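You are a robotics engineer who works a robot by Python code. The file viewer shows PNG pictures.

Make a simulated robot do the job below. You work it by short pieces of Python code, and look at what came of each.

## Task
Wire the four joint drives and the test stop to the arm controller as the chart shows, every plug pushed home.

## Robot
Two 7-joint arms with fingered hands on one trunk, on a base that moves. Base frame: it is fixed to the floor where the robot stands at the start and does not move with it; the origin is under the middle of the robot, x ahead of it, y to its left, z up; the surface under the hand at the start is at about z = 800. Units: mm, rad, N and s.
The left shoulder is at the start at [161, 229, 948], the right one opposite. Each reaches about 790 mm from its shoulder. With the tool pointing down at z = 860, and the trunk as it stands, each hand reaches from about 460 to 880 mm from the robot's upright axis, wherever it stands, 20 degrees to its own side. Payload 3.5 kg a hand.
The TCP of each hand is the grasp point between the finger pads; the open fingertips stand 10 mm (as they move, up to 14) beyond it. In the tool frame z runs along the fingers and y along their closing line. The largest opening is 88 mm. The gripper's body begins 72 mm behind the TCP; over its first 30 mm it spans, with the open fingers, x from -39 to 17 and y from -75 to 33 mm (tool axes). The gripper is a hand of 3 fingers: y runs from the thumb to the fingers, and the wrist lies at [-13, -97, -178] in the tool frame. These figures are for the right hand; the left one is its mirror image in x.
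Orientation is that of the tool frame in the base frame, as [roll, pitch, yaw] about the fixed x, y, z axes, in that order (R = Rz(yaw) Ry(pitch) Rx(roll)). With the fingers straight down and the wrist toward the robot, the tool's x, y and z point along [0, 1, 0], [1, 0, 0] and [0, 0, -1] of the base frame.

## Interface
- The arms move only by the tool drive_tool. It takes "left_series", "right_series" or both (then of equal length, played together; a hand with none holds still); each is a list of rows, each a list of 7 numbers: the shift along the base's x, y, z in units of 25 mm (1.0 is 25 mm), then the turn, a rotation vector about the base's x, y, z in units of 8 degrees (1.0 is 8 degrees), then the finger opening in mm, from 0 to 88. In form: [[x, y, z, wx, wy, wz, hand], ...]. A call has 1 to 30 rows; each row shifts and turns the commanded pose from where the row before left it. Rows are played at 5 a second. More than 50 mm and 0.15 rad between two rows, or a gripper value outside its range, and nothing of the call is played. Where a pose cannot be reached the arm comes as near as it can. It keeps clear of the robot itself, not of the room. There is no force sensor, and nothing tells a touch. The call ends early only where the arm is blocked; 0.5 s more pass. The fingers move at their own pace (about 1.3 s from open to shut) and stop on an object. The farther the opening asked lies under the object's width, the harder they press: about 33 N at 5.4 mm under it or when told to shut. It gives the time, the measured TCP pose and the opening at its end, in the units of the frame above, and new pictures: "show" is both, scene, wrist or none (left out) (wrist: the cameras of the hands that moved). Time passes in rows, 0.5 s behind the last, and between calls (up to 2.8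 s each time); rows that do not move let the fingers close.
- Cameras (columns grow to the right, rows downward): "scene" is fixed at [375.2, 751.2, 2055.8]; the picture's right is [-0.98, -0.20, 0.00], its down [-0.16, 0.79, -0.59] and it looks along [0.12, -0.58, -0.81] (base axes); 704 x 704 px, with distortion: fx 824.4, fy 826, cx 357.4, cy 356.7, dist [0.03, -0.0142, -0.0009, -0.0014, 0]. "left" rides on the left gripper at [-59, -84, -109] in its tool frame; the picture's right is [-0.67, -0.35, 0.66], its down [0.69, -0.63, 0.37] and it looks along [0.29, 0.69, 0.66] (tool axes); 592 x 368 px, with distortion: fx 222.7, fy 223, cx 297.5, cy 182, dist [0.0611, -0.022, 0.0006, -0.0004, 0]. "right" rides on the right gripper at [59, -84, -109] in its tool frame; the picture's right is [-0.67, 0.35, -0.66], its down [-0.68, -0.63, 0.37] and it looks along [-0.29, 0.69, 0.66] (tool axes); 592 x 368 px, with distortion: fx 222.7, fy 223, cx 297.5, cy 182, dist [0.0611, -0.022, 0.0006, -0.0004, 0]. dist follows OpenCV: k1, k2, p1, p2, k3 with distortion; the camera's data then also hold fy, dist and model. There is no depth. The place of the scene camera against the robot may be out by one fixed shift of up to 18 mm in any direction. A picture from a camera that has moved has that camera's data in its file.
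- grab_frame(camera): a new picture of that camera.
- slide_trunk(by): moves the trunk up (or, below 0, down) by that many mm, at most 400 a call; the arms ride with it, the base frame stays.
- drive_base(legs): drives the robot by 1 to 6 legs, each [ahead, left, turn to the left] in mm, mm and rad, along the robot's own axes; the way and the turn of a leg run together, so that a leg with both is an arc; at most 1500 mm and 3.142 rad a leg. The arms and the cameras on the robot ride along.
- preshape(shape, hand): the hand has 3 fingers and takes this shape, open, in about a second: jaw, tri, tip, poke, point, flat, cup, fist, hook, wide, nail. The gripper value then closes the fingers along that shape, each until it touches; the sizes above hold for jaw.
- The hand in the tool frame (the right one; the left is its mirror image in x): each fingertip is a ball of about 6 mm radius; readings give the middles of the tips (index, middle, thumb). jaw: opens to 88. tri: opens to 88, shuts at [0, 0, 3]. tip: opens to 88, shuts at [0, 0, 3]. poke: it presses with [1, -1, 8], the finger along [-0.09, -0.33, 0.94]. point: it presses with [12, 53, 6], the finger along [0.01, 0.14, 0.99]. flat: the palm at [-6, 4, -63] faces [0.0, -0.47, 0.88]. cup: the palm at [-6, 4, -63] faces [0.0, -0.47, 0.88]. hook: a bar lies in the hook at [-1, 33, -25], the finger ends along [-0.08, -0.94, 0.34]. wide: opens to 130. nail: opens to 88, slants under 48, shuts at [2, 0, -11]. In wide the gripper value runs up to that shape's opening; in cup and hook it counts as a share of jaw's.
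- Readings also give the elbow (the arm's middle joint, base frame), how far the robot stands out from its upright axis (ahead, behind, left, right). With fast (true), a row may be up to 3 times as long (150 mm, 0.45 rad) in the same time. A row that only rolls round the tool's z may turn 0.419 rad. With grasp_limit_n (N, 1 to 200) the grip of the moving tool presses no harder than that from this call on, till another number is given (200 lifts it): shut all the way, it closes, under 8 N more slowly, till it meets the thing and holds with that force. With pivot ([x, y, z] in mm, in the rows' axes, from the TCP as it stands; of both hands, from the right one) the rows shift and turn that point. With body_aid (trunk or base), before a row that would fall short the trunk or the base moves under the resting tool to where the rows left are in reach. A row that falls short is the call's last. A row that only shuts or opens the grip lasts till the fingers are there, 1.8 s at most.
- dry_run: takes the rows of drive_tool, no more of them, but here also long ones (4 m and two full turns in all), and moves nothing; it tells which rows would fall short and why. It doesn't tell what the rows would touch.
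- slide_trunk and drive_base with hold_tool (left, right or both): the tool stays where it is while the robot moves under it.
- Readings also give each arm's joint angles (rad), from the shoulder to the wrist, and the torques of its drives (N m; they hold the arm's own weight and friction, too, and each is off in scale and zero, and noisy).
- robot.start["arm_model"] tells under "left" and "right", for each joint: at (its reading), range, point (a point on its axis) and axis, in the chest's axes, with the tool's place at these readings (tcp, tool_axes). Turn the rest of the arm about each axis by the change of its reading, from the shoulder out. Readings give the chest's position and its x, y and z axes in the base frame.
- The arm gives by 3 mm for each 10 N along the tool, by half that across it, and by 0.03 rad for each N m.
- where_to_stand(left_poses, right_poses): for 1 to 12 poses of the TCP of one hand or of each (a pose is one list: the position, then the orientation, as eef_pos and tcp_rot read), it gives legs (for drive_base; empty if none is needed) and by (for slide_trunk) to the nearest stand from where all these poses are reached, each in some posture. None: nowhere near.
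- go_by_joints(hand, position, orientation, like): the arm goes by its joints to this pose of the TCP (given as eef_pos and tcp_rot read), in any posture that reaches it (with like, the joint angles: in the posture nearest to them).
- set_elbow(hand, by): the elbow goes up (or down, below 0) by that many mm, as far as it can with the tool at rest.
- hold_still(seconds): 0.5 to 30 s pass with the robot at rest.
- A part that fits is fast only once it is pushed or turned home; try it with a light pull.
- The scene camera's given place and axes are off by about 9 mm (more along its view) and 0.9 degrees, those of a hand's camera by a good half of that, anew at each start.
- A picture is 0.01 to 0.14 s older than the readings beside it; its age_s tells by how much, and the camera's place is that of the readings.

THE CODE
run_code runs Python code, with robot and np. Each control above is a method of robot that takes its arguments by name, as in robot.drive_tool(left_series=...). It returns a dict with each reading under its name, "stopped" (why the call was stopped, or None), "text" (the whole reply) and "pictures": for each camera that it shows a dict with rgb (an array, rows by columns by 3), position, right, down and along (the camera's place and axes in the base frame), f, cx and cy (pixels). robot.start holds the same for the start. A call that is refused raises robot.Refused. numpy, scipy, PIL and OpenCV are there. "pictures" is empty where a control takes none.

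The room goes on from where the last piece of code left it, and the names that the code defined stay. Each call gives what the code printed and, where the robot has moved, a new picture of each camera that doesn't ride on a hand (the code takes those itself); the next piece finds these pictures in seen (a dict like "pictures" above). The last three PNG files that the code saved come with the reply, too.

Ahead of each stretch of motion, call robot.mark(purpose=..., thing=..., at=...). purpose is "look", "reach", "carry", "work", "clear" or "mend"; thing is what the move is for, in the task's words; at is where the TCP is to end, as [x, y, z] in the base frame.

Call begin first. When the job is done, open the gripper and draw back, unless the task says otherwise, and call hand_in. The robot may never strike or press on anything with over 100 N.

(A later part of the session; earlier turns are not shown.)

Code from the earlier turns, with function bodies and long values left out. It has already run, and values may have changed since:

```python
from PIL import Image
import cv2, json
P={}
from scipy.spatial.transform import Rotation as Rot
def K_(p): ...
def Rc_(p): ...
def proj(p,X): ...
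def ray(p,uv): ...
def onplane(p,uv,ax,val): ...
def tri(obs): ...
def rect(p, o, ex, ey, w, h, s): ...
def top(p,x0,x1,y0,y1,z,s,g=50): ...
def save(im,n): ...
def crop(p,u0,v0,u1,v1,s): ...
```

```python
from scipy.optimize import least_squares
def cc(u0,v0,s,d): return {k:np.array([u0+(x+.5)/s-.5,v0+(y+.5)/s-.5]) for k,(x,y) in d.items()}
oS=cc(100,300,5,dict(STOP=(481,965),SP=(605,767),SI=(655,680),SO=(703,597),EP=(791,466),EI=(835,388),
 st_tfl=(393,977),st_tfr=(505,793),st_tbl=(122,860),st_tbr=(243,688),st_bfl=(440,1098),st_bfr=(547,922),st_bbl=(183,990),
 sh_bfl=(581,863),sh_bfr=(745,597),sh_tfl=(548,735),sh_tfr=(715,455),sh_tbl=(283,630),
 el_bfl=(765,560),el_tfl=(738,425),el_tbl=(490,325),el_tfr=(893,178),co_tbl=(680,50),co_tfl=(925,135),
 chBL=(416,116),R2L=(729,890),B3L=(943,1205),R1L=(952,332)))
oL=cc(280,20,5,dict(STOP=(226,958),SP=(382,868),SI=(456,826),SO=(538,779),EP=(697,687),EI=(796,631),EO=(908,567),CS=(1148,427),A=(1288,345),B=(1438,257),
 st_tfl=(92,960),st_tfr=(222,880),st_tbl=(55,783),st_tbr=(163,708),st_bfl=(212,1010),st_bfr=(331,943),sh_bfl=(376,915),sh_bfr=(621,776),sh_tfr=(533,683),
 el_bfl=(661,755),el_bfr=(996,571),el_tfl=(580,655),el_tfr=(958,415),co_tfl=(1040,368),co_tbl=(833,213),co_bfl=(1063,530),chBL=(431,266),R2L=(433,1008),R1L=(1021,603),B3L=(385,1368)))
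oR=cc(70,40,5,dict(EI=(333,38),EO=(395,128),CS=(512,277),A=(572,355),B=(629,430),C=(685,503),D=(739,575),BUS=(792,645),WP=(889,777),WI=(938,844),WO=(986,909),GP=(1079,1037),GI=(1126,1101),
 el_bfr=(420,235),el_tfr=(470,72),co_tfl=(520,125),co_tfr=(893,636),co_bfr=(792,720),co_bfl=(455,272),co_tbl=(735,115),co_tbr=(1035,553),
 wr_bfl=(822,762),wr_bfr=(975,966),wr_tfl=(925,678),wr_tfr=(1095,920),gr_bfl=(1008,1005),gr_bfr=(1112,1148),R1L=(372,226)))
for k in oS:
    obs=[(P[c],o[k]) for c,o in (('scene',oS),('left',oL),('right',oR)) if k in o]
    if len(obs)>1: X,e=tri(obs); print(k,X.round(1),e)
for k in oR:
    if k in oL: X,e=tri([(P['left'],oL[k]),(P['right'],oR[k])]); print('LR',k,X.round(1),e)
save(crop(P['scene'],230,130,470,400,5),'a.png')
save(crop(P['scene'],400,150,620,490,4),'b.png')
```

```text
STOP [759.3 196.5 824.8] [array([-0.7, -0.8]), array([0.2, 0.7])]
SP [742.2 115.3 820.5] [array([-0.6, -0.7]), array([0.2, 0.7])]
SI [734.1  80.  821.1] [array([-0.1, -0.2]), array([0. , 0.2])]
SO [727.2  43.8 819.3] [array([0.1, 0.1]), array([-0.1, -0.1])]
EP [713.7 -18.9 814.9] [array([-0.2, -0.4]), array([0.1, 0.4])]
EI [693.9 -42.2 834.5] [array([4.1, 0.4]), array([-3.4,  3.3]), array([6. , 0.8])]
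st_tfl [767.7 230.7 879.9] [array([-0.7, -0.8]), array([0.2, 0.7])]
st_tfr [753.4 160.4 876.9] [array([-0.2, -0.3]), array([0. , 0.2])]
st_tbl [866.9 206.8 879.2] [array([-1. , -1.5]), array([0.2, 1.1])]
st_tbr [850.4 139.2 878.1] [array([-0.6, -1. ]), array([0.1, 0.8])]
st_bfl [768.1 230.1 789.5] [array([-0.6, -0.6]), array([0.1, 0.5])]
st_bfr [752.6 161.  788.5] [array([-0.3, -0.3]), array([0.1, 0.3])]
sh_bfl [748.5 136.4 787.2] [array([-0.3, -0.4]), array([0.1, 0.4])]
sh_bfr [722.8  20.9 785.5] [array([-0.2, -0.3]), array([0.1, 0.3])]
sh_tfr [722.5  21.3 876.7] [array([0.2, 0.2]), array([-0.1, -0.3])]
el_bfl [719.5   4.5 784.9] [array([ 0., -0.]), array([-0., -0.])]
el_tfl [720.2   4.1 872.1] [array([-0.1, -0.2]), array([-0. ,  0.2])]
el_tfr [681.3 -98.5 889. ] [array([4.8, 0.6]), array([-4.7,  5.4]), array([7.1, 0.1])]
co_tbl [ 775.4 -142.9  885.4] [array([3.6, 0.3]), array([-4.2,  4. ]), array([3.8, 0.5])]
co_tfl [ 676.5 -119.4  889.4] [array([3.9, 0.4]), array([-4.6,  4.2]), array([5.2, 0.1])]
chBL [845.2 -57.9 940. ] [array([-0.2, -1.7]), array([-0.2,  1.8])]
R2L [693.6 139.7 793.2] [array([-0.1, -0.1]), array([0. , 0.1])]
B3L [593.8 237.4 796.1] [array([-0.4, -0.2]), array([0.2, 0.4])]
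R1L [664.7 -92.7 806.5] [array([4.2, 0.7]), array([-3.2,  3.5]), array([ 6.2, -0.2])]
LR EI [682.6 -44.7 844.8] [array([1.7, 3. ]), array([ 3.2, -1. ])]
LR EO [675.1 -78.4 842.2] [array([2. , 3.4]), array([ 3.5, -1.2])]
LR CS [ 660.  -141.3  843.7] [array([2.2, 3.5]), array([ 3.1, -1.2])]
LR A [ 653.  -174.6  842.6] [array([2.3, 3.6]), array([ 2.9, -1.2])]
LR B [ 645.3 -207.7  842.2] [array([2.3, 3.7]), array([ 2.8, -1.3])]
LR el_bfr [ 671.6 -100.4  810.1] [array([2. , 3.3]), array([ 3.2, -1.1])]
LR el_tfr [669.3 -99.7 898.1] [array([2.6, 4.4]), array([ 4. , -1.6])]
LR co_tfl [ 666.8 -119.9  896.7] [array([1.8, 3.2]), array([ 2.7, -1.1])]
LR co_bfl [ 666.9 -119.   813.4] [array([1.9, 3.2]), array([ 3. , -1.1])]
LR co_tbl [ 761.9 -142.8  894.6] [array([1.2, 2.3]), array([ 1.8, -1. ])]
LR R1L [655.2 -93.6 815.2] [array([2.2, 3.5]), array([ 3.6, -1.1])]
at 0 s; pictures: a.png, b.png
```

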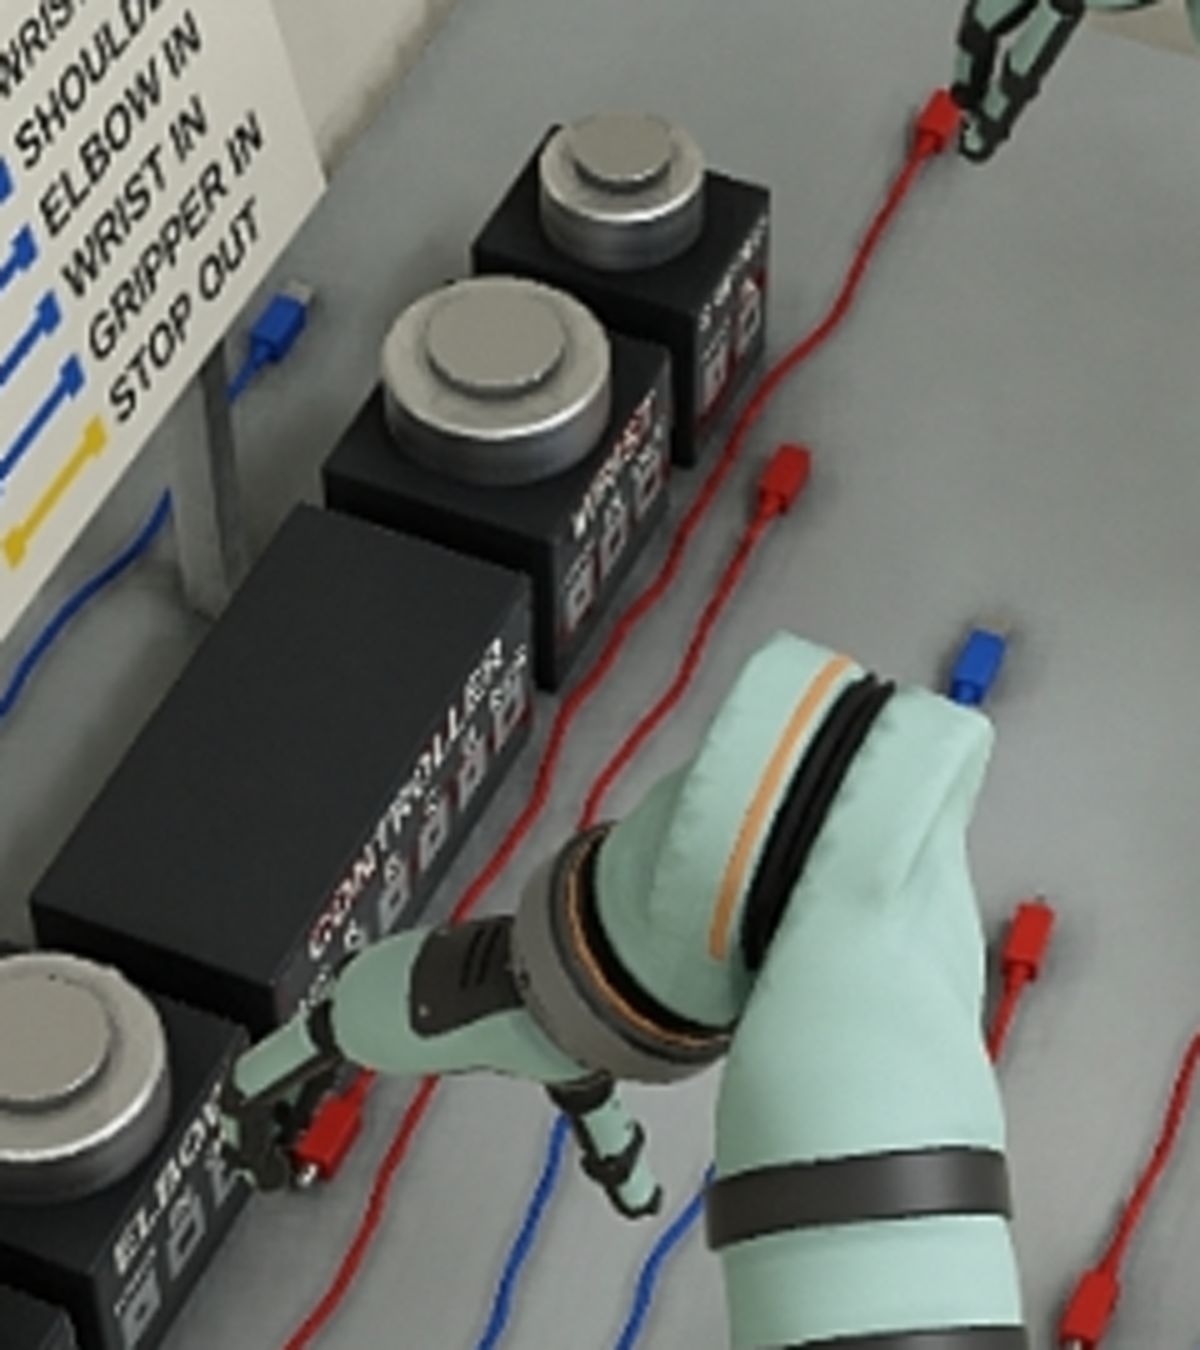

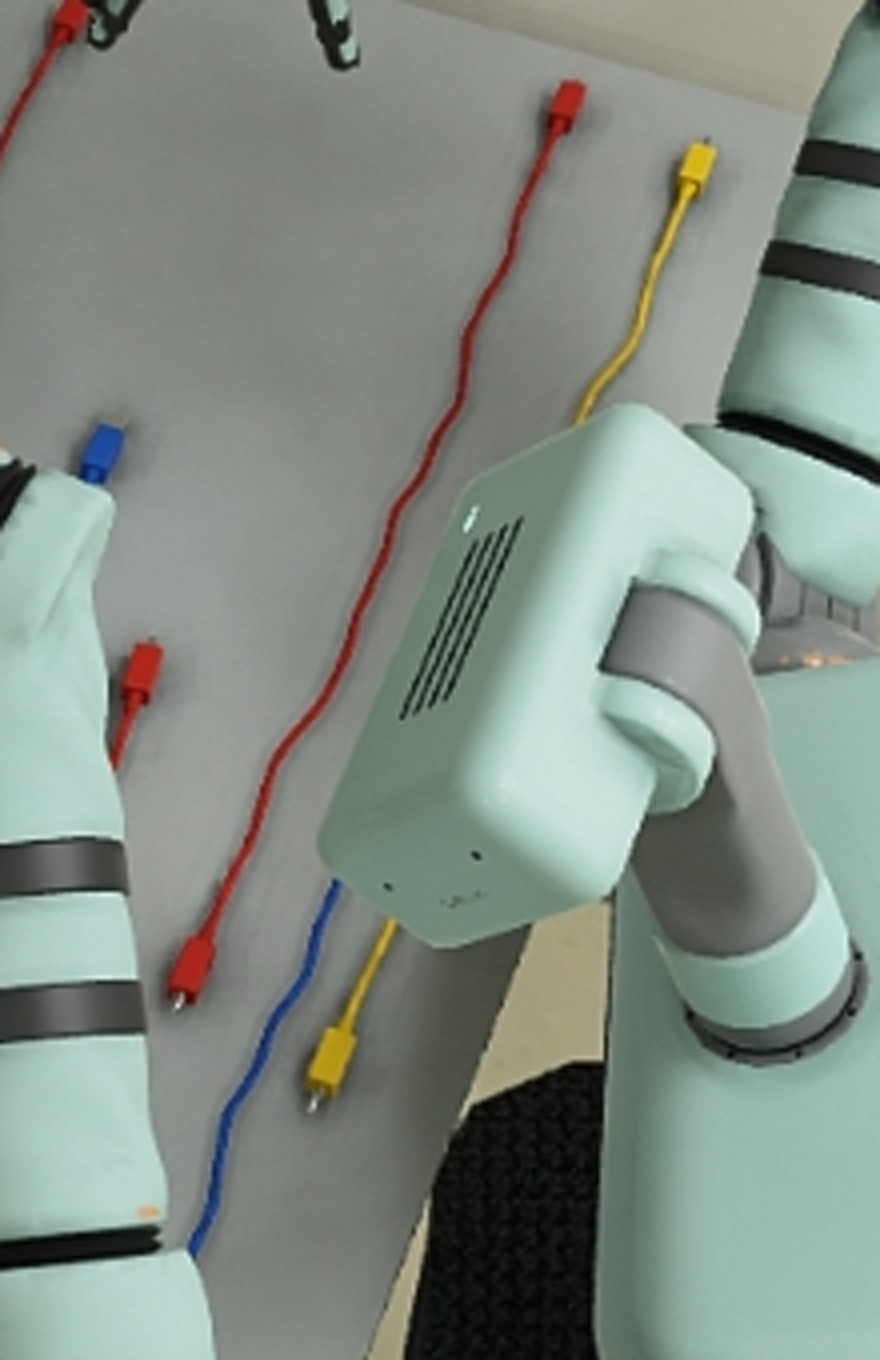

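```python
oS.update(cc(230,130,5,dict(WP=(579,598),WI=(614,543),WO=(648,487),GP=(714,375),GI=(747,323),BUS=(510,708),D=(471,767),C=(432,833),B=(394,895),
  wr_bfl=(550,695),wr_tfl=(553,538),wr_tfr=(670,348),wr_tbl=(322,468),gr_bfl=(690,468),gr_tfl=(693,312),gr_tfr=(771,188),gr_tbl=(472,243),co_tfr=(531,573),co_tbr=(303,503),co_tbl=(30,900),co_tfl=(273,990))))
def Rt(rd,h): return Rot.from_euler('xyz',rd[h+'_tcp_rot']).as_matrix(), np.array(rd[h+'_eef_pos'],float)
SOCK=['STOP','SP','SI','SO','EP','EI','EO','CS','A','B','C','D','BUS','WP','WI','WO','GP','GI']
BOX=['st','sh','el','co','wr','gr']
par=dict(yaw=-12.5,d=700.,zt=800.,zs=832.,H=90.,D=100.)
for k,v in zip(SOCK,[355,275,240,205,140,105,70,5,-30,-65,-100,-135,-170,-235,-270,-305,-370,-405]): par['v_'+k]=float(v)
for b,(l,r) in zip(BOX,[(390,320),(297,180),(163,47),(27,-190),(-210,-330),(-345,-430)]): par[b+'_l']=float(l);par[b+'_r']=float(r);par[b+'_u']=0.
for c in ['scene','left','right']:
    for i in range(6): par[f'{c}{i}']=0.
def TF(q=None):
    q=q or par; a=np.radians(q['yaw']); return np.array([np.cos(a),np.sin(a),0]),np.array([-np.sin(a),np.cos(a),0])
EZ=np.array([0,0,1.])
def W(u,v,z,q=None):
    q=q or par; U,V=TF(q); return U*(q['d']+u)+V*v+EZ*z
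def T(X,q=None):
    q=q or par; U,V=TF(q); X=np.asarray(X,float); return np.stack([X@U-q['d'],X@V,X[...,2]],-1)
SB=dict(zip(SOCK,['st']+['sh']*3+['el']*3+['co']*6+['wr']*3+['gr']*2))
def pt(k,q):
    if k in SOCK: return W(q[SB[k]+'_u'],q['v_'+k],q['zs'],q)
    if k[:2] in BOX and k[2]=='_':
        b=k[:2]; return W(q[b+'_u']+(0 if k[4]=='f' else q['D']),q[b+'_'+k[5]],q['zt']+(q['H'] if k[3]=='t' else 0),q)
    return np.array([q[k+'x'],q[k+'y'],q[k+'z']])
def cal(p,c,q=None):
    q=q or par; p=dict(p); R=Rc_(p).T
    p['position']=p['position']+R@np.array([q[f'{c}{i}'] for i in range(3)])
    R2=R@Rot.from_rotvec(np.radians([q[f'{c}{i}'] for i in range(3,6)])).as_matrix()
    p['right'],p['down'],p['along']=R2.T; return p
OBS=[(P['scene'],'scene',oS,0.5),(P['left'],'left',oL,0.5),(P['right'],'right',oR,0.5)]
for k,X in dict(chBL=(845,-58,950),R2L=(690,139,805),B3L=(593,237,805),R1L=(664,-92,805)).items():
    for a,x in zip('xyz',X): par[k+a]=float(x)
def BA(verbose=True):
    keys=list(par)
    def res(x,out=False):
        q=dict(zip(keys,x)); r=[]; o=[]
        for p,c,ob,sg in OBS:
            e=proj(cal(p,c,q),np.array([pt(k,q) for k in ob]))-np.array(list(ob.values())); r+=list(e.ravel()/sg); o.append(e)
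        if out: return o
        for c,(s1,s2) in dict(scene=(12,.7),left=(3,.4),right=(3,.4)).items():
            r+=[q[f'{c}{i}']/s1 for i in range(3)]+[q[f'{c}{i}']/s2 for i in range(3,6)]
        r+=[(q['zt']-800)/2]+[q[b+'_u']/1.0 for b in BOX]
        return np.array(r)
    s=least_squares(res,[par[k] for k in keys],loss='soft_l1')
    par.update(zip(keys,s.x))
    for (p,c,ob,sg),e in zip(OBS,res(s.x,True)):
        if verbose: print(c,'rms',np.sqrt((e**2).mean()).round(2),{k:x.round(1).tolist() for k,x in zip(ob,e) if np.abs(x).max()>2*sg})
BA(); print({k:round(float(v),2) for k,v in par.items()})
```

```text
scene rms 0.38 {'sh_tfr': [0.5, 1.1], 'D': [0.0, 1.0], 'wr_bfl': [1.1, -0.7]}
left rms 0.3 {'el_tfr': [-0.0, 1.0]}
right rms 0.44 {'el_tfr': [1.2, -0.1], 'co_tbl': [-1.0, -0.7], 'wr_bfl': [-0.6, -1.1]}
{'yaw': -13.57, 'd': 681.23, 'zt': 800.53, 'zs': 832.07, 'H': 86.61, 'D': 98.39, 'v_STOP': 368.3, 'v_SP': 287.11, 'v_SI': 251.57, 'v_SO': 215.92, 'v_EP': 154.24, 'v_EI': 119.84, 'v_EO': 84.19, 'v_CS': 17.71, 'v_A': -17.11, 'v_B': -52.06, 'v_C': -86.7, 'v_D': -121.92, 'v_BUS': -157.08, 'v_WP': -223.57, 'v_WI': -258.32, 'v_WO': -293.1, 'v_GP': -363.38, 'v_GI': -398.71, 'st_l': 402.9, 'st_r': 333.22, 'st_u': -0.12, 'sh_l': 309.11, 'sh_r': 193.61, 'sh_u': 0.04, 'el_l': 177.11, 'el_r': 61.6, 'el_u': -0.22, 'co_l': 40.98, 'co_r': -179.71, 'co_u': -0.03, 'wr_l': -199.58, 'wr_r': -316.01, 'wr_u': -0.02, 'gr_l': -339.21, 'gr_r': -421.64, 'gr_u': 0.37, 'scene0': -3.44, 'scene1': 11.98, 'scene2': 6.04, 'scene3': 0.3, 'scene4': 0.57, 'scene5': 1.0, 'left0': -1.62, 'left1': 6.59, 'left2': -0.81, 'left3': -0.19, 'left4': 0.02, 'left5': 0.14, 'right0': 2.29, 'right1': 1.47, 'right2': 5.27, 'right3': 0.1, 'right4': 0.22, 'right5': 0.03, 'chBLx': 825.95, 'chBLy': -49.47, 'chBLz':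 951.05, 'R2Lx': 682.49, 'R2Ly': 143.56, 'R2Lz': 803.62, 'B3Lx': 586.45, 'B3Ly': 240.51, 'B3Lz': 802.98, 'R1Lx': 660.51, 'R1Ly': -93.39, 'R1Lz': 804.44}
at 0 s; pictures: none, as the robot has not moved
```

```python
def topT(p,u0,u1,v0,v1,z,s,g=50):
    U,V=TF()
    im=rect(p,W(u1,v1,z),-V,-U,v1-v0,u1-u0,s).copy(); ov=im.copy()
    vs=np.arange(np.ceil(v0/g)*g,v1,g); us=np.arange(np.ceil(u0/g)*g,u1,g)
    for y in vs: a=int(round((v1-y)*s)); cv2.line(ov,(a,0),(a,im.shape[0]),(255,255,0),1)
    for x in us: a=int(round((u1-x)*s)); cv2.line(ov,(0,a),(im.shape[1],a),(255,255,0),1)
    im=cv2.addWeighted(im,0.8,ov,0.2,0)
    for y in vs: cv2.putText(im,str(int(y)),(int((v1-y)*s)+2,12),0,0.4,(0,255,0),1)
    for x in us: cv2.putText(im,str(int(x)),(2,int((u1-x)*s)-2),0,0.4,(0,255,0),1)
    return im
S0=cal(P['scene'],'scene')
save(topT(S0,-500,260,-800,600,805,1.25),'a.png')
# chart corners
for n,uv in dict(BL=(183,323),BR=(295,168)).items():
    print(n,T(onplane(S0,uv,2,951)))
U,V=TF()
def onT(p,uv,ax,val):
    d=ray(p,uv); n=[U,V,EZ][ax]; off=val+(par['d'] if ax==0 else 0)
    return T(p['position']+d*((off-p['position']@n)/(d@n)))
print('TL',onT(S0,(108.5,178),1,146),'TR',onT(S0,(249.5,21),1,-267))
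print('post feet',onT(S0,(100+545/5,300+195/5),2,800),onT(S0,(230+215/5,130+620/5),2,800))
print('robot',T(np.array([4,0,0.])))
```

```text
BL [132.55837656 146.02966651 951.        ]
BR [ 132.13992829 -279.99099941  951.        ]
TL [ 194.54573218  146.         1247.70838665] TR [ 188.47906707 -267.         1256.79840195]
post feet [153.74269146  65.88671227 800.        ] [ 143.41251461 -178.97812304  800.        ]
robot [-677.33703011    0.93840455    0.        ]
at 0 s; pictures: a.png
```

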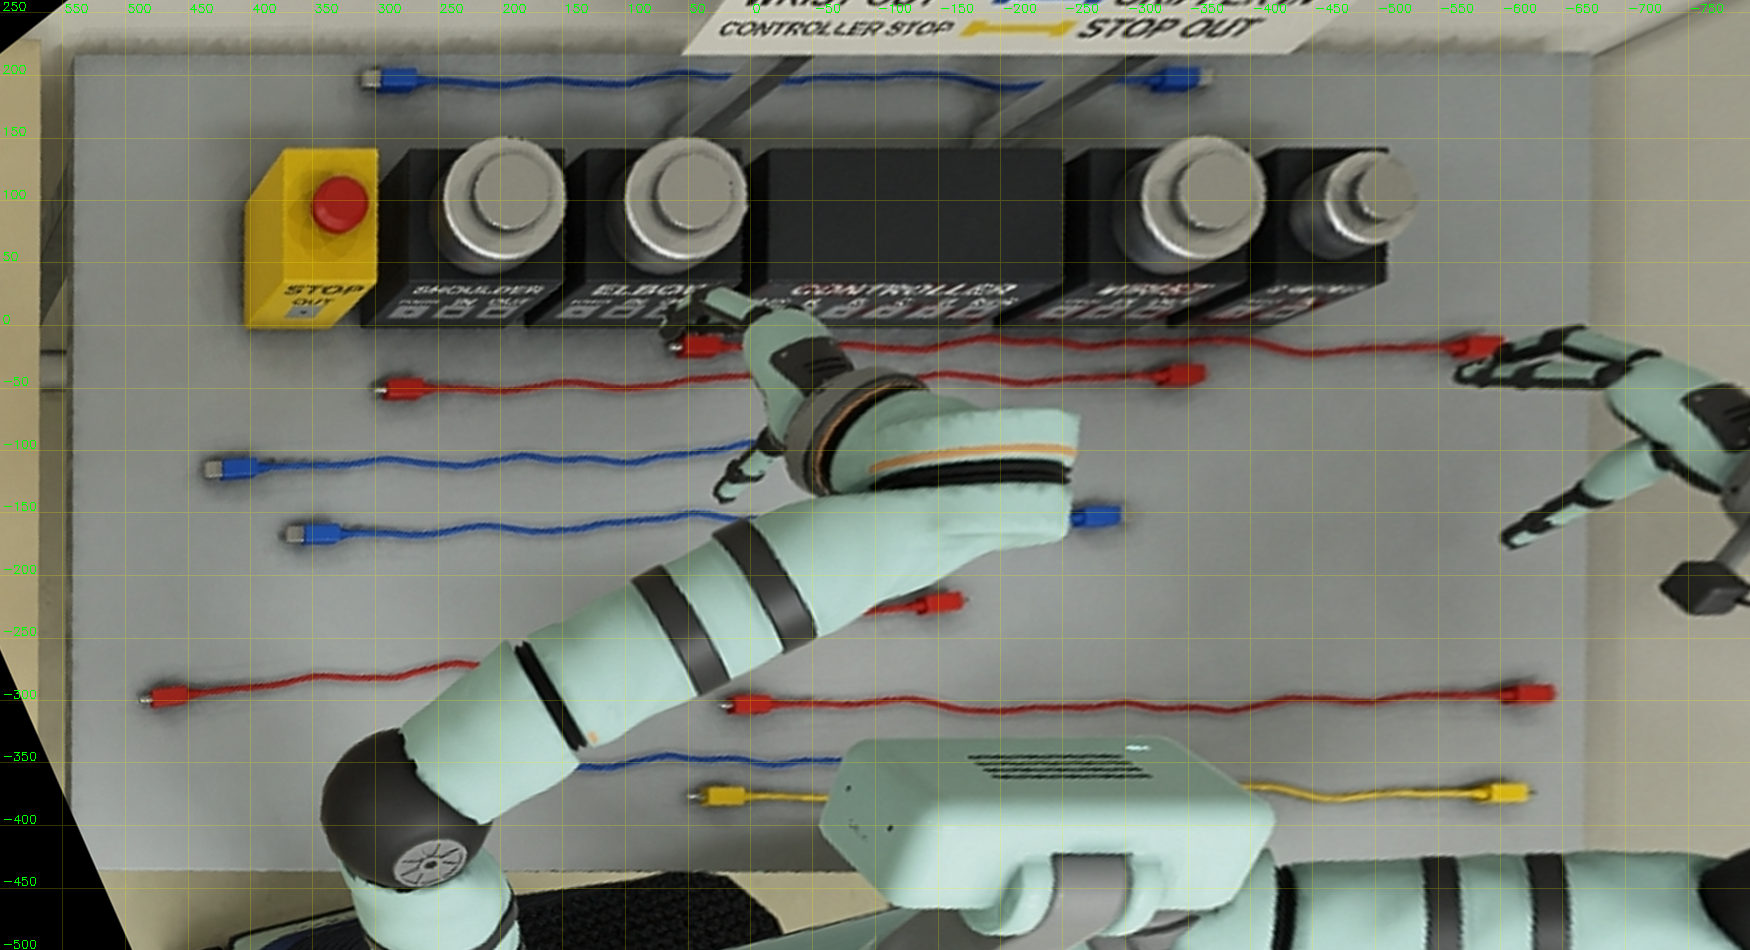

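```python
save(crop(P['scene'],440,380,704,704,4),'a.png')
save(crop(P['scene'],320,0,704,260,4),'b.png')
print('baseboard',[onT(S0,uv,2,z) for uv in [(700,403),(670,393)] for z in (80,)],[onT(S0,uv,2,0) for uv in [(700,425)]])
AM=robot.start['arm_model']
def chestT(rd): return np.array(rd['chest axes']).T, np.array(rd['chest position'])
def fk(h,q,ch):
    m=AM[h]; R=np.eye(3); t=np.zeros(3); pts=[]
    for i in range(7):
        p=np.array(m['point'][i]); a=np.array(m['axis'][i]); a=a/np.linalg.norm(a)
        pts.append(R@p+t)
        Ri=cv2.Rodrigues(a*(q[i]-m['at'][i]))[0]; t=R@(p-Ri@p)+t; R=R@Ri
    Rc,pc=ch
    return Rc@R@np.array(m['tool_axes']).T, Rc@(R@np.array(m['tcp'])+t)+pc, np.array(pts)@Rc.T+pc
for h in ('left','right'):
    R,p,pts=fk(h,robot.start[h+'_joint angles'],chestT(robot.start)); print(h,p.round(1),R.round(3),pts.round(0), T(pts).round(0))
```

```text
baseboard [array([-858.73024186, -733.35373508,   80.        ]), array([-774.88830273, -733.53868034,   80.        ])] [array([-8.87170289e+02, -7.20281304e+02, -2.27373675e-13])]
left [ 546.7  102.5 1126.8] [[ 0.001  1.     0.003]
 [ 1.    -0.001  0.   ]
 [ 0.     0.003 -1.   ]] [[ 138.  173.  919.]
 [ 161.  229.  949.]
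 [ 219.  270. 1005.]
 [ 359.  339. 1149.]
 [ 400.  278. 1210.]
 [ 449.  115. 1304.]
 [ 482.  115. 1261.]] [[-588.  200.  919.]
 [-578.  260.  949.]
 [-532.  314. 1005.]
 [-412.  414. 1149.]
 [-358.  364. 1210.]
 [-272.  218. 1304.]
 [-239.  225. 1261.]]
right [ 412.5 -347.2 1120.1] [[-0.001  1.     0.002]
 [ 1.     0.001  0.003]
 [ 0.003  0.002 -1.   ]] [[ 138. -173.  920.]
 [ 160. -237.  922.]
 [ 137. -305.  977.]
 [ 106. -455. 1125.]
 [ 170. -438. 1194.]
 [ 315. -361. 1298.]
 [ 348. -360. 1254.]] [[-506. -136.  920.]
 [-470. -193.  922.]
 [-476. -264.  977.]
 [-472. -417. 1125.]
 [-413. -386. 1194.]
 [-290. -277. 1298.]
 [-258. -269. 1254.]]
at 0 s; pictures: a.png, b.png
```

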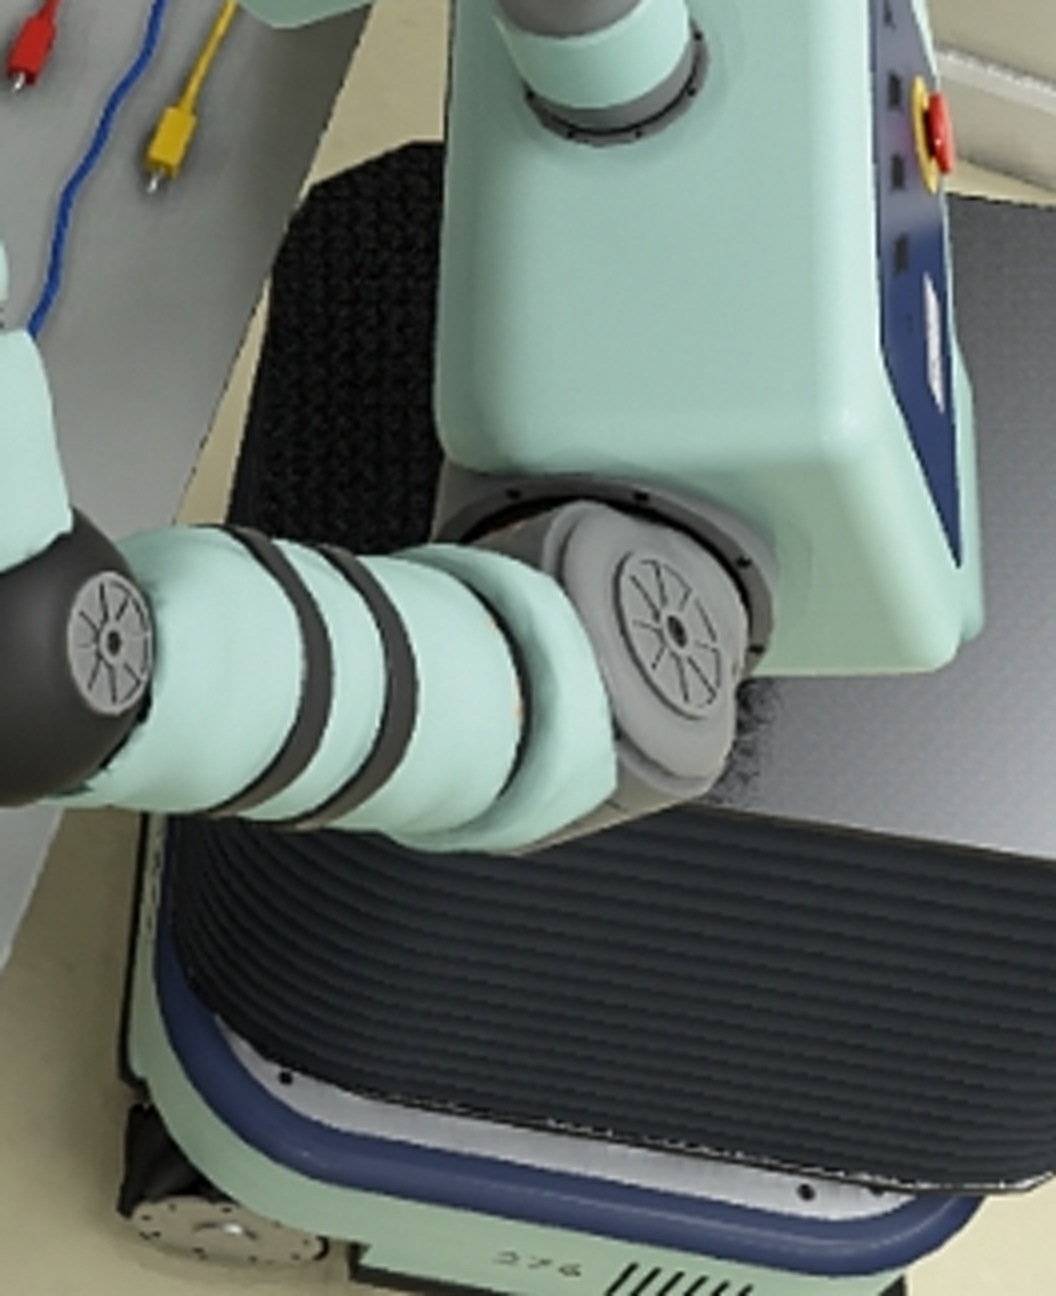

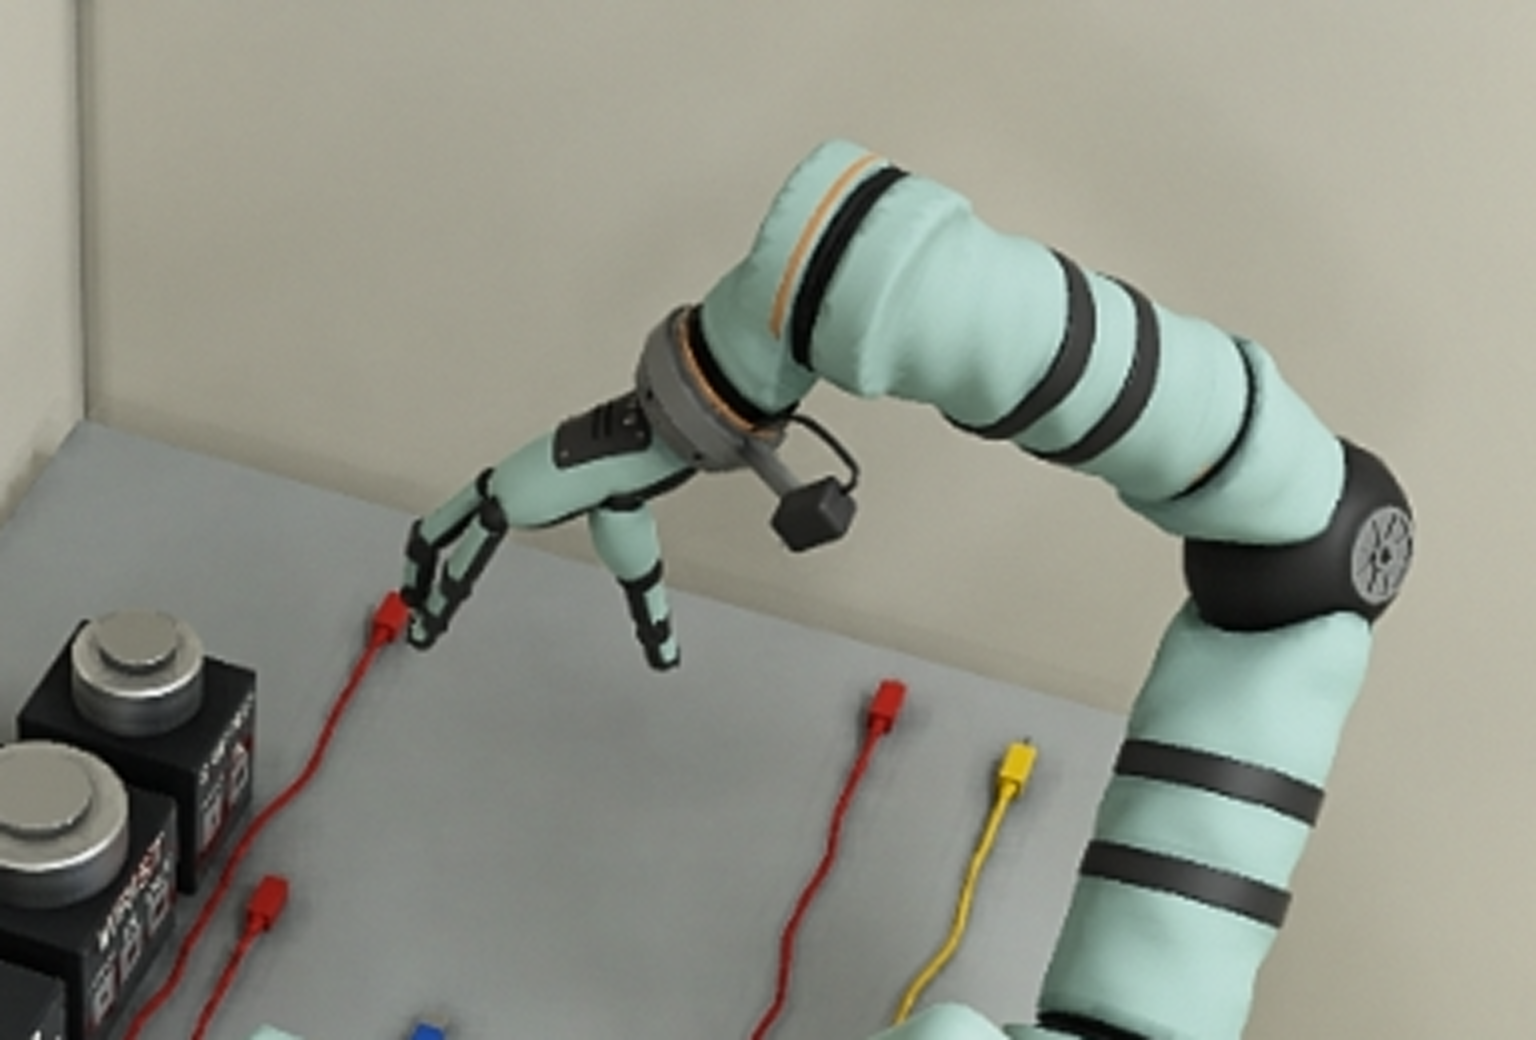

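```python
for uu in (220,230,245): print(uu,onT(S0,(340.5,50),0,uu))
def Rg(h,a,th=15,roll=0):
    a=np.array(a,float); a/=np.linalg.norm(a); t=np.radians(th)
    z=-EZ*np.cos(t)+a*np.sin(t); x=(a*np.cos(t)+EZ*np.sin(t))*(1 if h=='left' else -1)
    R=np.c_[x,np.cross(z,x),z]
    return Rot.from_rotvec(a*np.radians(roll)).as_matrix()@R
def fkJ(h,q,ch):
    m=AM[h]; R=np.eye(3); t=np.zeros(3); pts=[]; axs=[]
    for i in range(7):
        p=np.array(m['point'][i]); a=np.array(m['axis'][i]); a=a/np.linalg.norm(a)
        pts.append(R@p+t); axs.append(R@a)
        Ri=cv2.Rodrigues(a*(q[i]-m['at'][i]))[0]; t=R@(p-Ri@p)+t; R=R@Ri
    Rc,pc=ch; pts=np.array(pts)@Rc.T+pc; axs=np.array(axs)@Rc.T
    p=Rc@(R@np.array(m['tcp'])+t)+pc
    return Rc@R@np.array(m['tool_axes']).T,p,pts,np.r_[np.cross(axs,p-pts).T,axs.T*200]
def ik(h,p,R,ch,q0,it=60,mg=0.05):
    rg=np.array(AM[h]['range']); q=np.array(q0,float); lo,hi=rg[:,0]+mg,rg[:,1]-mg
    for k in range(it):
        Rk,pk,pts,J=fkJ(h,q,ch)
        e=np.r_[p-pk,200*Rot.from_matrix(R@Rk.T).as_rotvec()]; n=np.linalg.norm(e)
        if n<0.5: break
        e=e*min(1,60/n); w=np.ones(7)
        for _ in range(3):
            Jw=J*w; dq=w*(Jw.T@np.linalg.solve(Jw@Jw.T+25*np.eye(6),e))
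            b=((q+dq>hi)|(q+dq<lo))&(w>0)
            if not b.any(): break
            w[b]=0
        q=np.clip(q+dq,lo,hi)
    return q,n,pts
def chest_at(u,v,hd=0,rd=None):
    rd=rd or robot.start; Rc,pc=chestT(rd); x,y,a=rd['robot x, y, heading']
    Rz=Rot.from_euler('z',np.radians(par['yaw']+hd)-a).as_matrix()
    return Rz@Rc,Rz@(pc-[x,y,0])+W(u,v,0)
q0={h:np.array(robot.start[h+'_joint angles']) for h in ('left','right')}
def mirror(q): return q
import time; t0=time.time()
for h,a,z in (('left',V,808),('left',U,832),('right',-V,808),('right',U,832)):
    print(h,T(a+W(0,0,0)).round(0))
    ch=chest_at(-700,0); s=1 if h=='left' else -1
    for du in range(900,249,-65):
        row=''
        for v in range(-400,701,75):
            best=1e9
            for qq in (q0['left'],q0['right']):
                q,n,pts=ik(h,W(-700+du,s*v,z),Rg(h,a),ch,qq); best=min(best,n)
                if n<1: break
            row+=' #' if best<1 else ' .'
        print(du,row)
print(time.time()-t0)
```

```text
220 [ 220.         -689.43336136  939.37126025]
230 [ 230.         -710.70143088  923.8629794 ]
245 [ 245.         -742.60353515  900.60055812]
left [0. 1. 0.]
900  . . . . . . . . . . . . . . .
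835  . . . . . . . . # # # . . . .
770  . . . . . # # # # # # # # . .
705  . . . . # # # # # # # # # # #
640  . . . # # # # # # # # # # # #
575  . . . # # # # # # # # # # # #
510  . . # # # # # # # # # # # # #
445  . . # # # # # . . . . # # # #
380  . . # # # # . . . . . . . . .
315  . . # # # # . . . . . . # . .
250  . . # # . . . . . . . . . . .
left [ 1. -0.  0.]
900  . . . . . . . . . . . . . . .
835  . . . . . . . . . . . . . . .
770  . . . . . . # # # . . . . . .
705  . . . . # # # # # # # # . . .
640  . . # # # # # # # # # # # . .
575  . . # # # # # # # # # # # # .
510  . # # # # # # # # # # . . . .
445  . # # # # # # # # # # # . . .
380  # # # # # # # . . # # . . . .
315  # # # # # . . . . . # . . . .
250  # # # # # . . . . . . . . . .
right [ 0. -1.  0.]
900  . . . . . . . . . . . . . . .
835  . . . . . . . . # # # . . . .
770  . . . . . # # # # # # # # . .
705  . . . . # # # # # # # # # # #
640  . . . # # # # # # # # # # # #
575  . . . # # # # # # # # # # # #
510  . . # # # # # # # # # # # # #
445  . . # # # # # . . . . # # # #
380  . . # # # # # . . . . . . . .
315  . . # # # # . . . . . . # . .
250  . . # # . . . . . . . . . . .
right [ 1. -0.  0.]
900  . . . . . . . . . . . . . . .
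835  . . . . . . . . . . . . . . .
770  . . . . . . # # # . . . . . .
705  . . . . # # # # # # # # . . .
640  . . . # # # # # # # # # # . .
575  . . # # # # # # # # # # . . .
510  . # # # # # # # # # # . . . .
445  . # # # # # # # # # # # . . .
380  # # # # # # # . . # # . . . .
315  # # # # # . . . . . # . . . .
250  # # # # # . . . . . . . . . .
42.736032009124756
at 0 s; pictures: none, as the robot has not moved
```

```python
def pose(h,uvz,a,th=15,roll=0): return list(map(float,W(*uvz)))+list(map(float,Rot.from_matrix(Rg(h,a,th,roll)).as_euler('xyz')))
sl=lambda k: pose('left',(-40,par['v_'+k],832),U); sr=lambda k: pose('right',(-40,par['v_'+k],832),U)
pl=lambda u,v: pose('left',(u,v,808),V); pr=lambda u,v: pose('right',(u,v,808),-V)
tests={'B2':([pl(-114,404),sl('SI')],[pr(-95,-210),sr('BUS')]),
'B3':([pl(-167,339),sl('EO')],[pr(-153,-275),sr('WI')]),
'R3':([pl(-297,461),sl('SP')],[pr(-222,-150),sr('B')]),
'R4':([pl(-304,-7),sl('C')],[pr(-295,-623),sr('GP')]),
'Y':([pl(-377,14),sl('STOP')],[pr(-374,-602),sr('CS')]),
'Ypick':([pl(-377,14)],[pr(-374,-602)]),
'B1':([pose('left',(197,276,808),V,10)],None),
'WO':([sl('WO')],[sr('GI')])}
for k,(l,r) in tests.items():
    kw=dict(left_poses=l)
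    if r: kw['right_poses']=r
    try:
        o=robot.where_to_stand(**kw); print(k,o['text'])
    except Exception as e: print(k,'ERR',e)
```

```text
B2 legs: [[0.0, 0.0, -0.262]]
by: 0.0
B3 legs: [[0.0, 0.0, -0.262]]
by: 0.0
R3 legs: [[0.0, 0.0, -0.262]]
by: 0.0
R4 legs: [[0.0, -75.0, 0.0]]
by: 0.0
Y legs: [[75.0, 150.0, 0.0], [0.0, 0.0, -0.524]]
by: 100.0
Ypick legs: [[-75.0, 0.0, 0.0]]
by: 0.0
B1 legs: [[150.0, -75.0, 0.0], [0.0, 0.0, -0.524]]
by: 100.0
WO legs: [[0.0, -225.0, 0.0], [0.0, 0.0, -0.262]]
by: 0.0
at 0 s; pictures: scene
```

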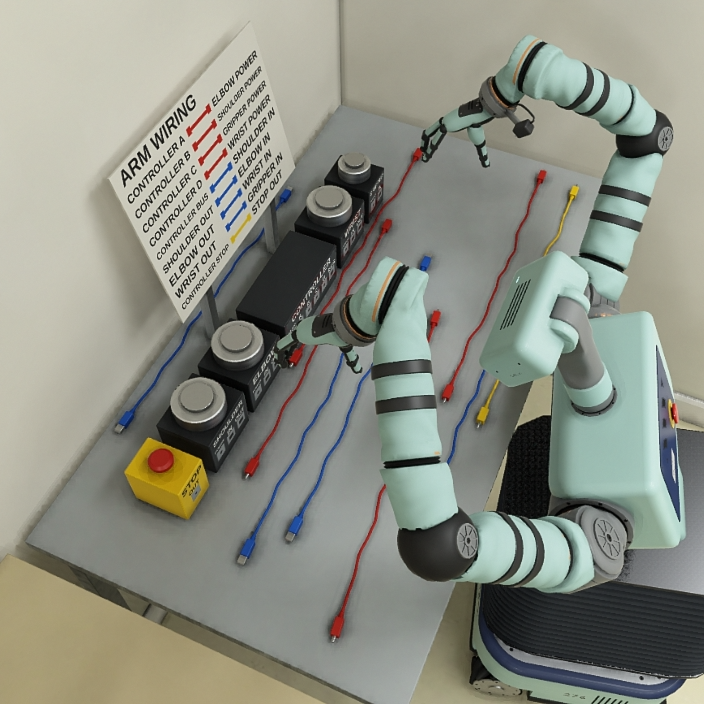

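```python
rng=np.random.default_rng(0)
def sols(h,p,R,ch,n=40):
    rg=np.array(AM[h]['range']); out=[]
    for i in range(n):
        q,e,pts=ik(h,p,R,ch,rng.uniform(rg[:,0],rg[:,1]),it=80)
        if e<1: out.append((q,pts))
    return out
np.set_printoptions(suppress=True,linewidth=200,precision=2)
ch=chest_at(-690,0)
for h,uvz,a in (('left',(-114,404,808),V),('left',(-21,252,832),U),('right',(-95,-210,808),-V),('right',(-21,-157,832),U),('right',(-295,-623,808),-V),('left',(-377,14,808),V)):
    print(h,uvz)
    S=sols(h,W(*uvz),Rg(h,a),ch,30); S.sort(key=lambda s:(np.sign(s[0][5]),s[1][3][2]))
    for q,pts in S: print('  ',q,T(pts[3]).round(0))
```

```text
left (-114, 404, 808)
   [ 0.96  0.75  0.38  2.03  1.62 -2.74  1.14] [-363.  411.  743.]
   [ 1.38  0.12  0.87  2.06  0.73 -2.73  0.23] [-283.  214.  753.]
   [ 0.9   0.89  0.31  2.03  1.61 -2.54  1.12] [-380.  443.  763.]
   [-0.71  2.01  1.16  1.93  1.56 -1.23  1.07] [-461.  507. 1022.]
   [ 2.89  1.82 -2.51  2.05  1.47 -1.18  1.11] [-457.  507. 1040.]
   [ 0.18  2.38  0.    1.98  1.62 -0.73  1.06] [-454.  446. 1116.]
   [ 2.77  0.21  2.37  2.05 -0.99 -0.88 -1.72] [-304.  140. 1127.]
   [ 2.88  0.34  2.49  2.05 -1.07 -0.68 -1.87] [-322.  172. 1159.]
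   [ 2.9   0.37  2.52  2.05 -1.08 -0.64 -1.9 ] [-326.  180. 1165.]
   [1.38 0.11 0.88 2.06 1.52 2.73 1.02] [-282.  213.  754.]
   [1.39 0.11 0.88 2.06 1.52 2.72 1.01] [-282.  211.  755.]
   [-1.1   2.    1.56  1.93 -2.31  1.26 -2.77] [-460.  509. 1015.]
   [ 2.45 -0.04  2.02  2.07  1.64  1.37  1.01] [-272.   93. 1025.]
   [ 0.04  2.12  0.32  1.97 -2.11  1.05 -2.63] [-460.  492. 1058.]
   [ 0.18  2.43 -0.03  1.98 -1.87  0.67 -2.43] [-452.  437. 1125.]
   [ 0.17  2.51 -0.08  1.98 -1.8   0.58 -2.39] [-448.  419. 1138.]
   [2.85 0.3  2.46 2.05 1.71 0.73 0.93] [-317.  163. 1151.]
   [2.89 0.37 2.51 2.05 1.73 0.64 0.91] [-326.  179. 1164.]
left (-21, 252, 832)
   [ 1.4   0.67  0.18  1.34  2.22 -2.59 -0.13] [-272.  349.  819.]
   [ 1.39  0.78  0.04  1.34  2.2  -2.37 -0.26] [-279.  374.  830.]
   [ 1.39  0.86 -0.07  1.34  2.21 -2.23 -0.34] [-285.  391.  841.]
   [ 1.49  1.13 -0.51  1.35  2.34 -1.79 -0.58] [-306.  436.  897.]
   [ 1.62  1.25 -0.8   1.35  2.45 -1.59 -0.71] [-314.  447.  934.]
   [ 2.05  1.37 -1.52  1.37  2.72 -1.29 -1.  ] [-325.  446. 1007.]
   [ 1.48  1.11 -0.47  1.34 -1.96  1.82  1.44] [-304.  433.  892.]
   [ 1.72  1.3  -0.98  1.36 -1.5   1.5   1.49] [-318.  450.  953.]
   [ 2.22  0.06  1.79  1.36  0.89  2.77 -0.5 ] [-243.  134.  975.]
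   [ 2.22  0.06  1.8   1.36  0.89  2.77 -0.5 ] [-243.  134.  975.]
   [ 1.85  1.34 -1.2   1.36 -1.35  1.4   1.47] [-322.  450.  976.]
   [ 2.1   1.37 -1.6   1.36 -1.09  1.26  1.41] [-326.  444. 1013.]
right (-95, -210, 808)
   [ 1.39 -0.34  0.5   2.07  0.12 -2.43  0.28] [-336.  -83.  753.]
   [-1.02  2.51  1.63  1.92  1.62 -1.68  1.65] [-340. -421. 1012.]
   [-0.98  2.51  1.58  1.92  1.62 -1.65  1.65] [-341. -419. 1018.]
   [-0.93  2.51  1.52  1.92  1.63 -1.62  1.65] [-342. -418. 1025.]
   [ 2.65  1.21 -2.19  2.08  1.59 -1.31  1.74] [-334. -393. 1107.]
   [ 1.29 -0.13  0.3   2.06  1.29  2.81  1.45] [-322. -141.  729.]
   [ 1.37 -0.32  0.48  2.07  1.4   2.46  1.56] [-335.  -88.  750.]
   [ 1.36  0.91 -0.47  2.06  2.69  2.67  2.8 ] [-295. -400.  834.]
   [ 1.38  0.94 -0.5   2.07  2.77  2.61  2.88] [-295. -405.  843.]
   [-0.97  2.51  1.56  1.92 -2.5   1.64 -2.48] [-341. -419. 1020.]
   [-0.92  2.51  1.51  1.92 -2.48  1.61 -2.45] [-342. -417. 1026.]
   [-0.92  2.51  1.51  1.92 -2.47  1.61 -2.45] [-342. -417. 1027.]
   [-0.9   2.51  1.49  1.92 -2.46  1.6  -2.44] [-343. -416. 1030.]
   [-0.89  2.51  1.48  1.92 -2.45  1.59 -2.44] [-343. -416. 1031.]
   [ 2.54  1.26 -2.03  2.09 -2.35  1.41 -2.21] [-330. -407. 1086.]
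   [ 2.85  1.08 -2.46  2.07 -2.15  1.07 -1.98] [-344. -357. 1147.]
   [ 2.88  1.04 -2.51  2.07 -2.12  1.02 -1.95] [-346. -347. 1155.]
right (-21, -157, 832)
   [ 1.47  0.43  0.17  1.41  2.04 -2.62 -0.  ] [-258. -279.  805.]
   [ 1.54  0.92 -0.48  1.42  2.15 -1.79 -0.37] [-274. -386.  876.]
   [ 1.63  1.02 -0.69  1.42  2.22 -1.61 -0.46] [-279. -402.  906.]
   [ 2.18 -0.19  1.65  1.44  0.35 -2.76 -1.01] [-271.  -74.  946.]
   [ 2.08  1.21 -1.49  1.44  2.55 -1.15 -0.8 ] [-295. -411. 1006.]
   [ 2.17  1.21 -1.63  1.44  2.62 -1.09 -0.87] [-297. -407. 1022.]
   [ 2.25  1.2  -1.75  1.44  2.69 -1.05 -0.93] [-299. -403. 1035.]
   [ 2.55 -0.04  2.26  1.43 -0.63 -2.07 -1.71] [-285.  -86. 1045.]
   [1.48 0.36 0.25 1.42 2.77 2.79 0.78] [-256. -260.  802.]
   [1.48 0.36 0.25 1.42 2.79 2.77 0.8 ] [-257. -261.  803.]
   [ 1.65  1.05 -0.74  1.43 -1.83  1.57  1.73] [-281. -405.  914.]
   [ 2.17 -0.19  1.63  1.44  1.07  2.8  -0.3 ] [-270.  -75.  942.]
   [ 2.39 -0.14  1.99  1.44  1.14  2.36 -0.08] [-278.  -73.  999.]
   [ 2.3   1.19 -1.84  1.44 -0.93  1.01  1.61] [-300. -399. 1045.]
   [ 2.4   1.17 -2.    1.44 -0.79  0.97  1.55] [-302. -390. 1062.]
   [ 2.42  1.16 -2.04  1.43 -0.75  0.95  1.53] [-302. -387. 1066.]
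   [ 2.53  1.11 -2.23  1.43 -0.55  0.91  1.42] [-304. -373. 1086.]
right (-295, -623, 808)
   [ 0.53  0.87  1.22  1.9   1.95 -2.74  0.56] [-490. -477.  738.]
   [ 0.45  0.9   1.21  1.9   1.89 -2.58  0.48] [-510. -484.  743.]
   [ 1.74  0.68  1.63  1.92  0.4  -2.73 -0.83] [-255. -355.  890.]
   [-0.48  1.2   1.22  1.88  1.8  -1.46  0.2 ] [-657. -526.  891.]
   [ 1.77  0.68  1.65  1.92  0.31 -2.66 -0.91] [-253. -352.  898.]
   [-1.06  1.31  1.38  1.87  1.87 -0.96  0.07] [-669. -516.  997.]
   [ 2.25  0.76  1.82  1.91 -0.54 -1.93 -1.67] [-260. -338. 1028.]
   [0.54 0.87 1.22 1.9  2.71 2.75 1.32] [-489. -476.  737.]
   [ 0.06  1.03  1.17  1.89 -2.7   2.04  2.1 ] [-591. -512.  791.]
   [ 1.7   0.68  1.62  1.92  1.16  2.8  -0.07] [-257. -357.  881.]
   [ 1.73  0.68  1.63  1.92  1.19  2.75 -0.04] [-256. -355.  886.]
   [-0.53  1.21  1.23  1.88 -2.13  1.4   2.53] [-660. -526.  902.]
   [-1.1   1.31  1.39  1.87 -1.76  0.94  2.71] [-669. -515. 1003.]
left (-377, 14, 808)
   [ 2.39  0.36 -1.29  2.43  2.75 -2.64 -2.72] [-255.  155. 1047.]
   [ 2.85  0.43 -1.58  2.44  2.32 -1.78  2.95] [-335.  153. 1166.]
   [ 2.88  0.43 -1.6   2.44  2.31 -1.74  2.92] [-342.  152. 1171.]
   [ 2.37  0.36 -1.28  2.43 -2.63  2.69 -1.81] [-253.  154. 1042.]
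at 0 s; pictures: none, as the robot has not moved
```

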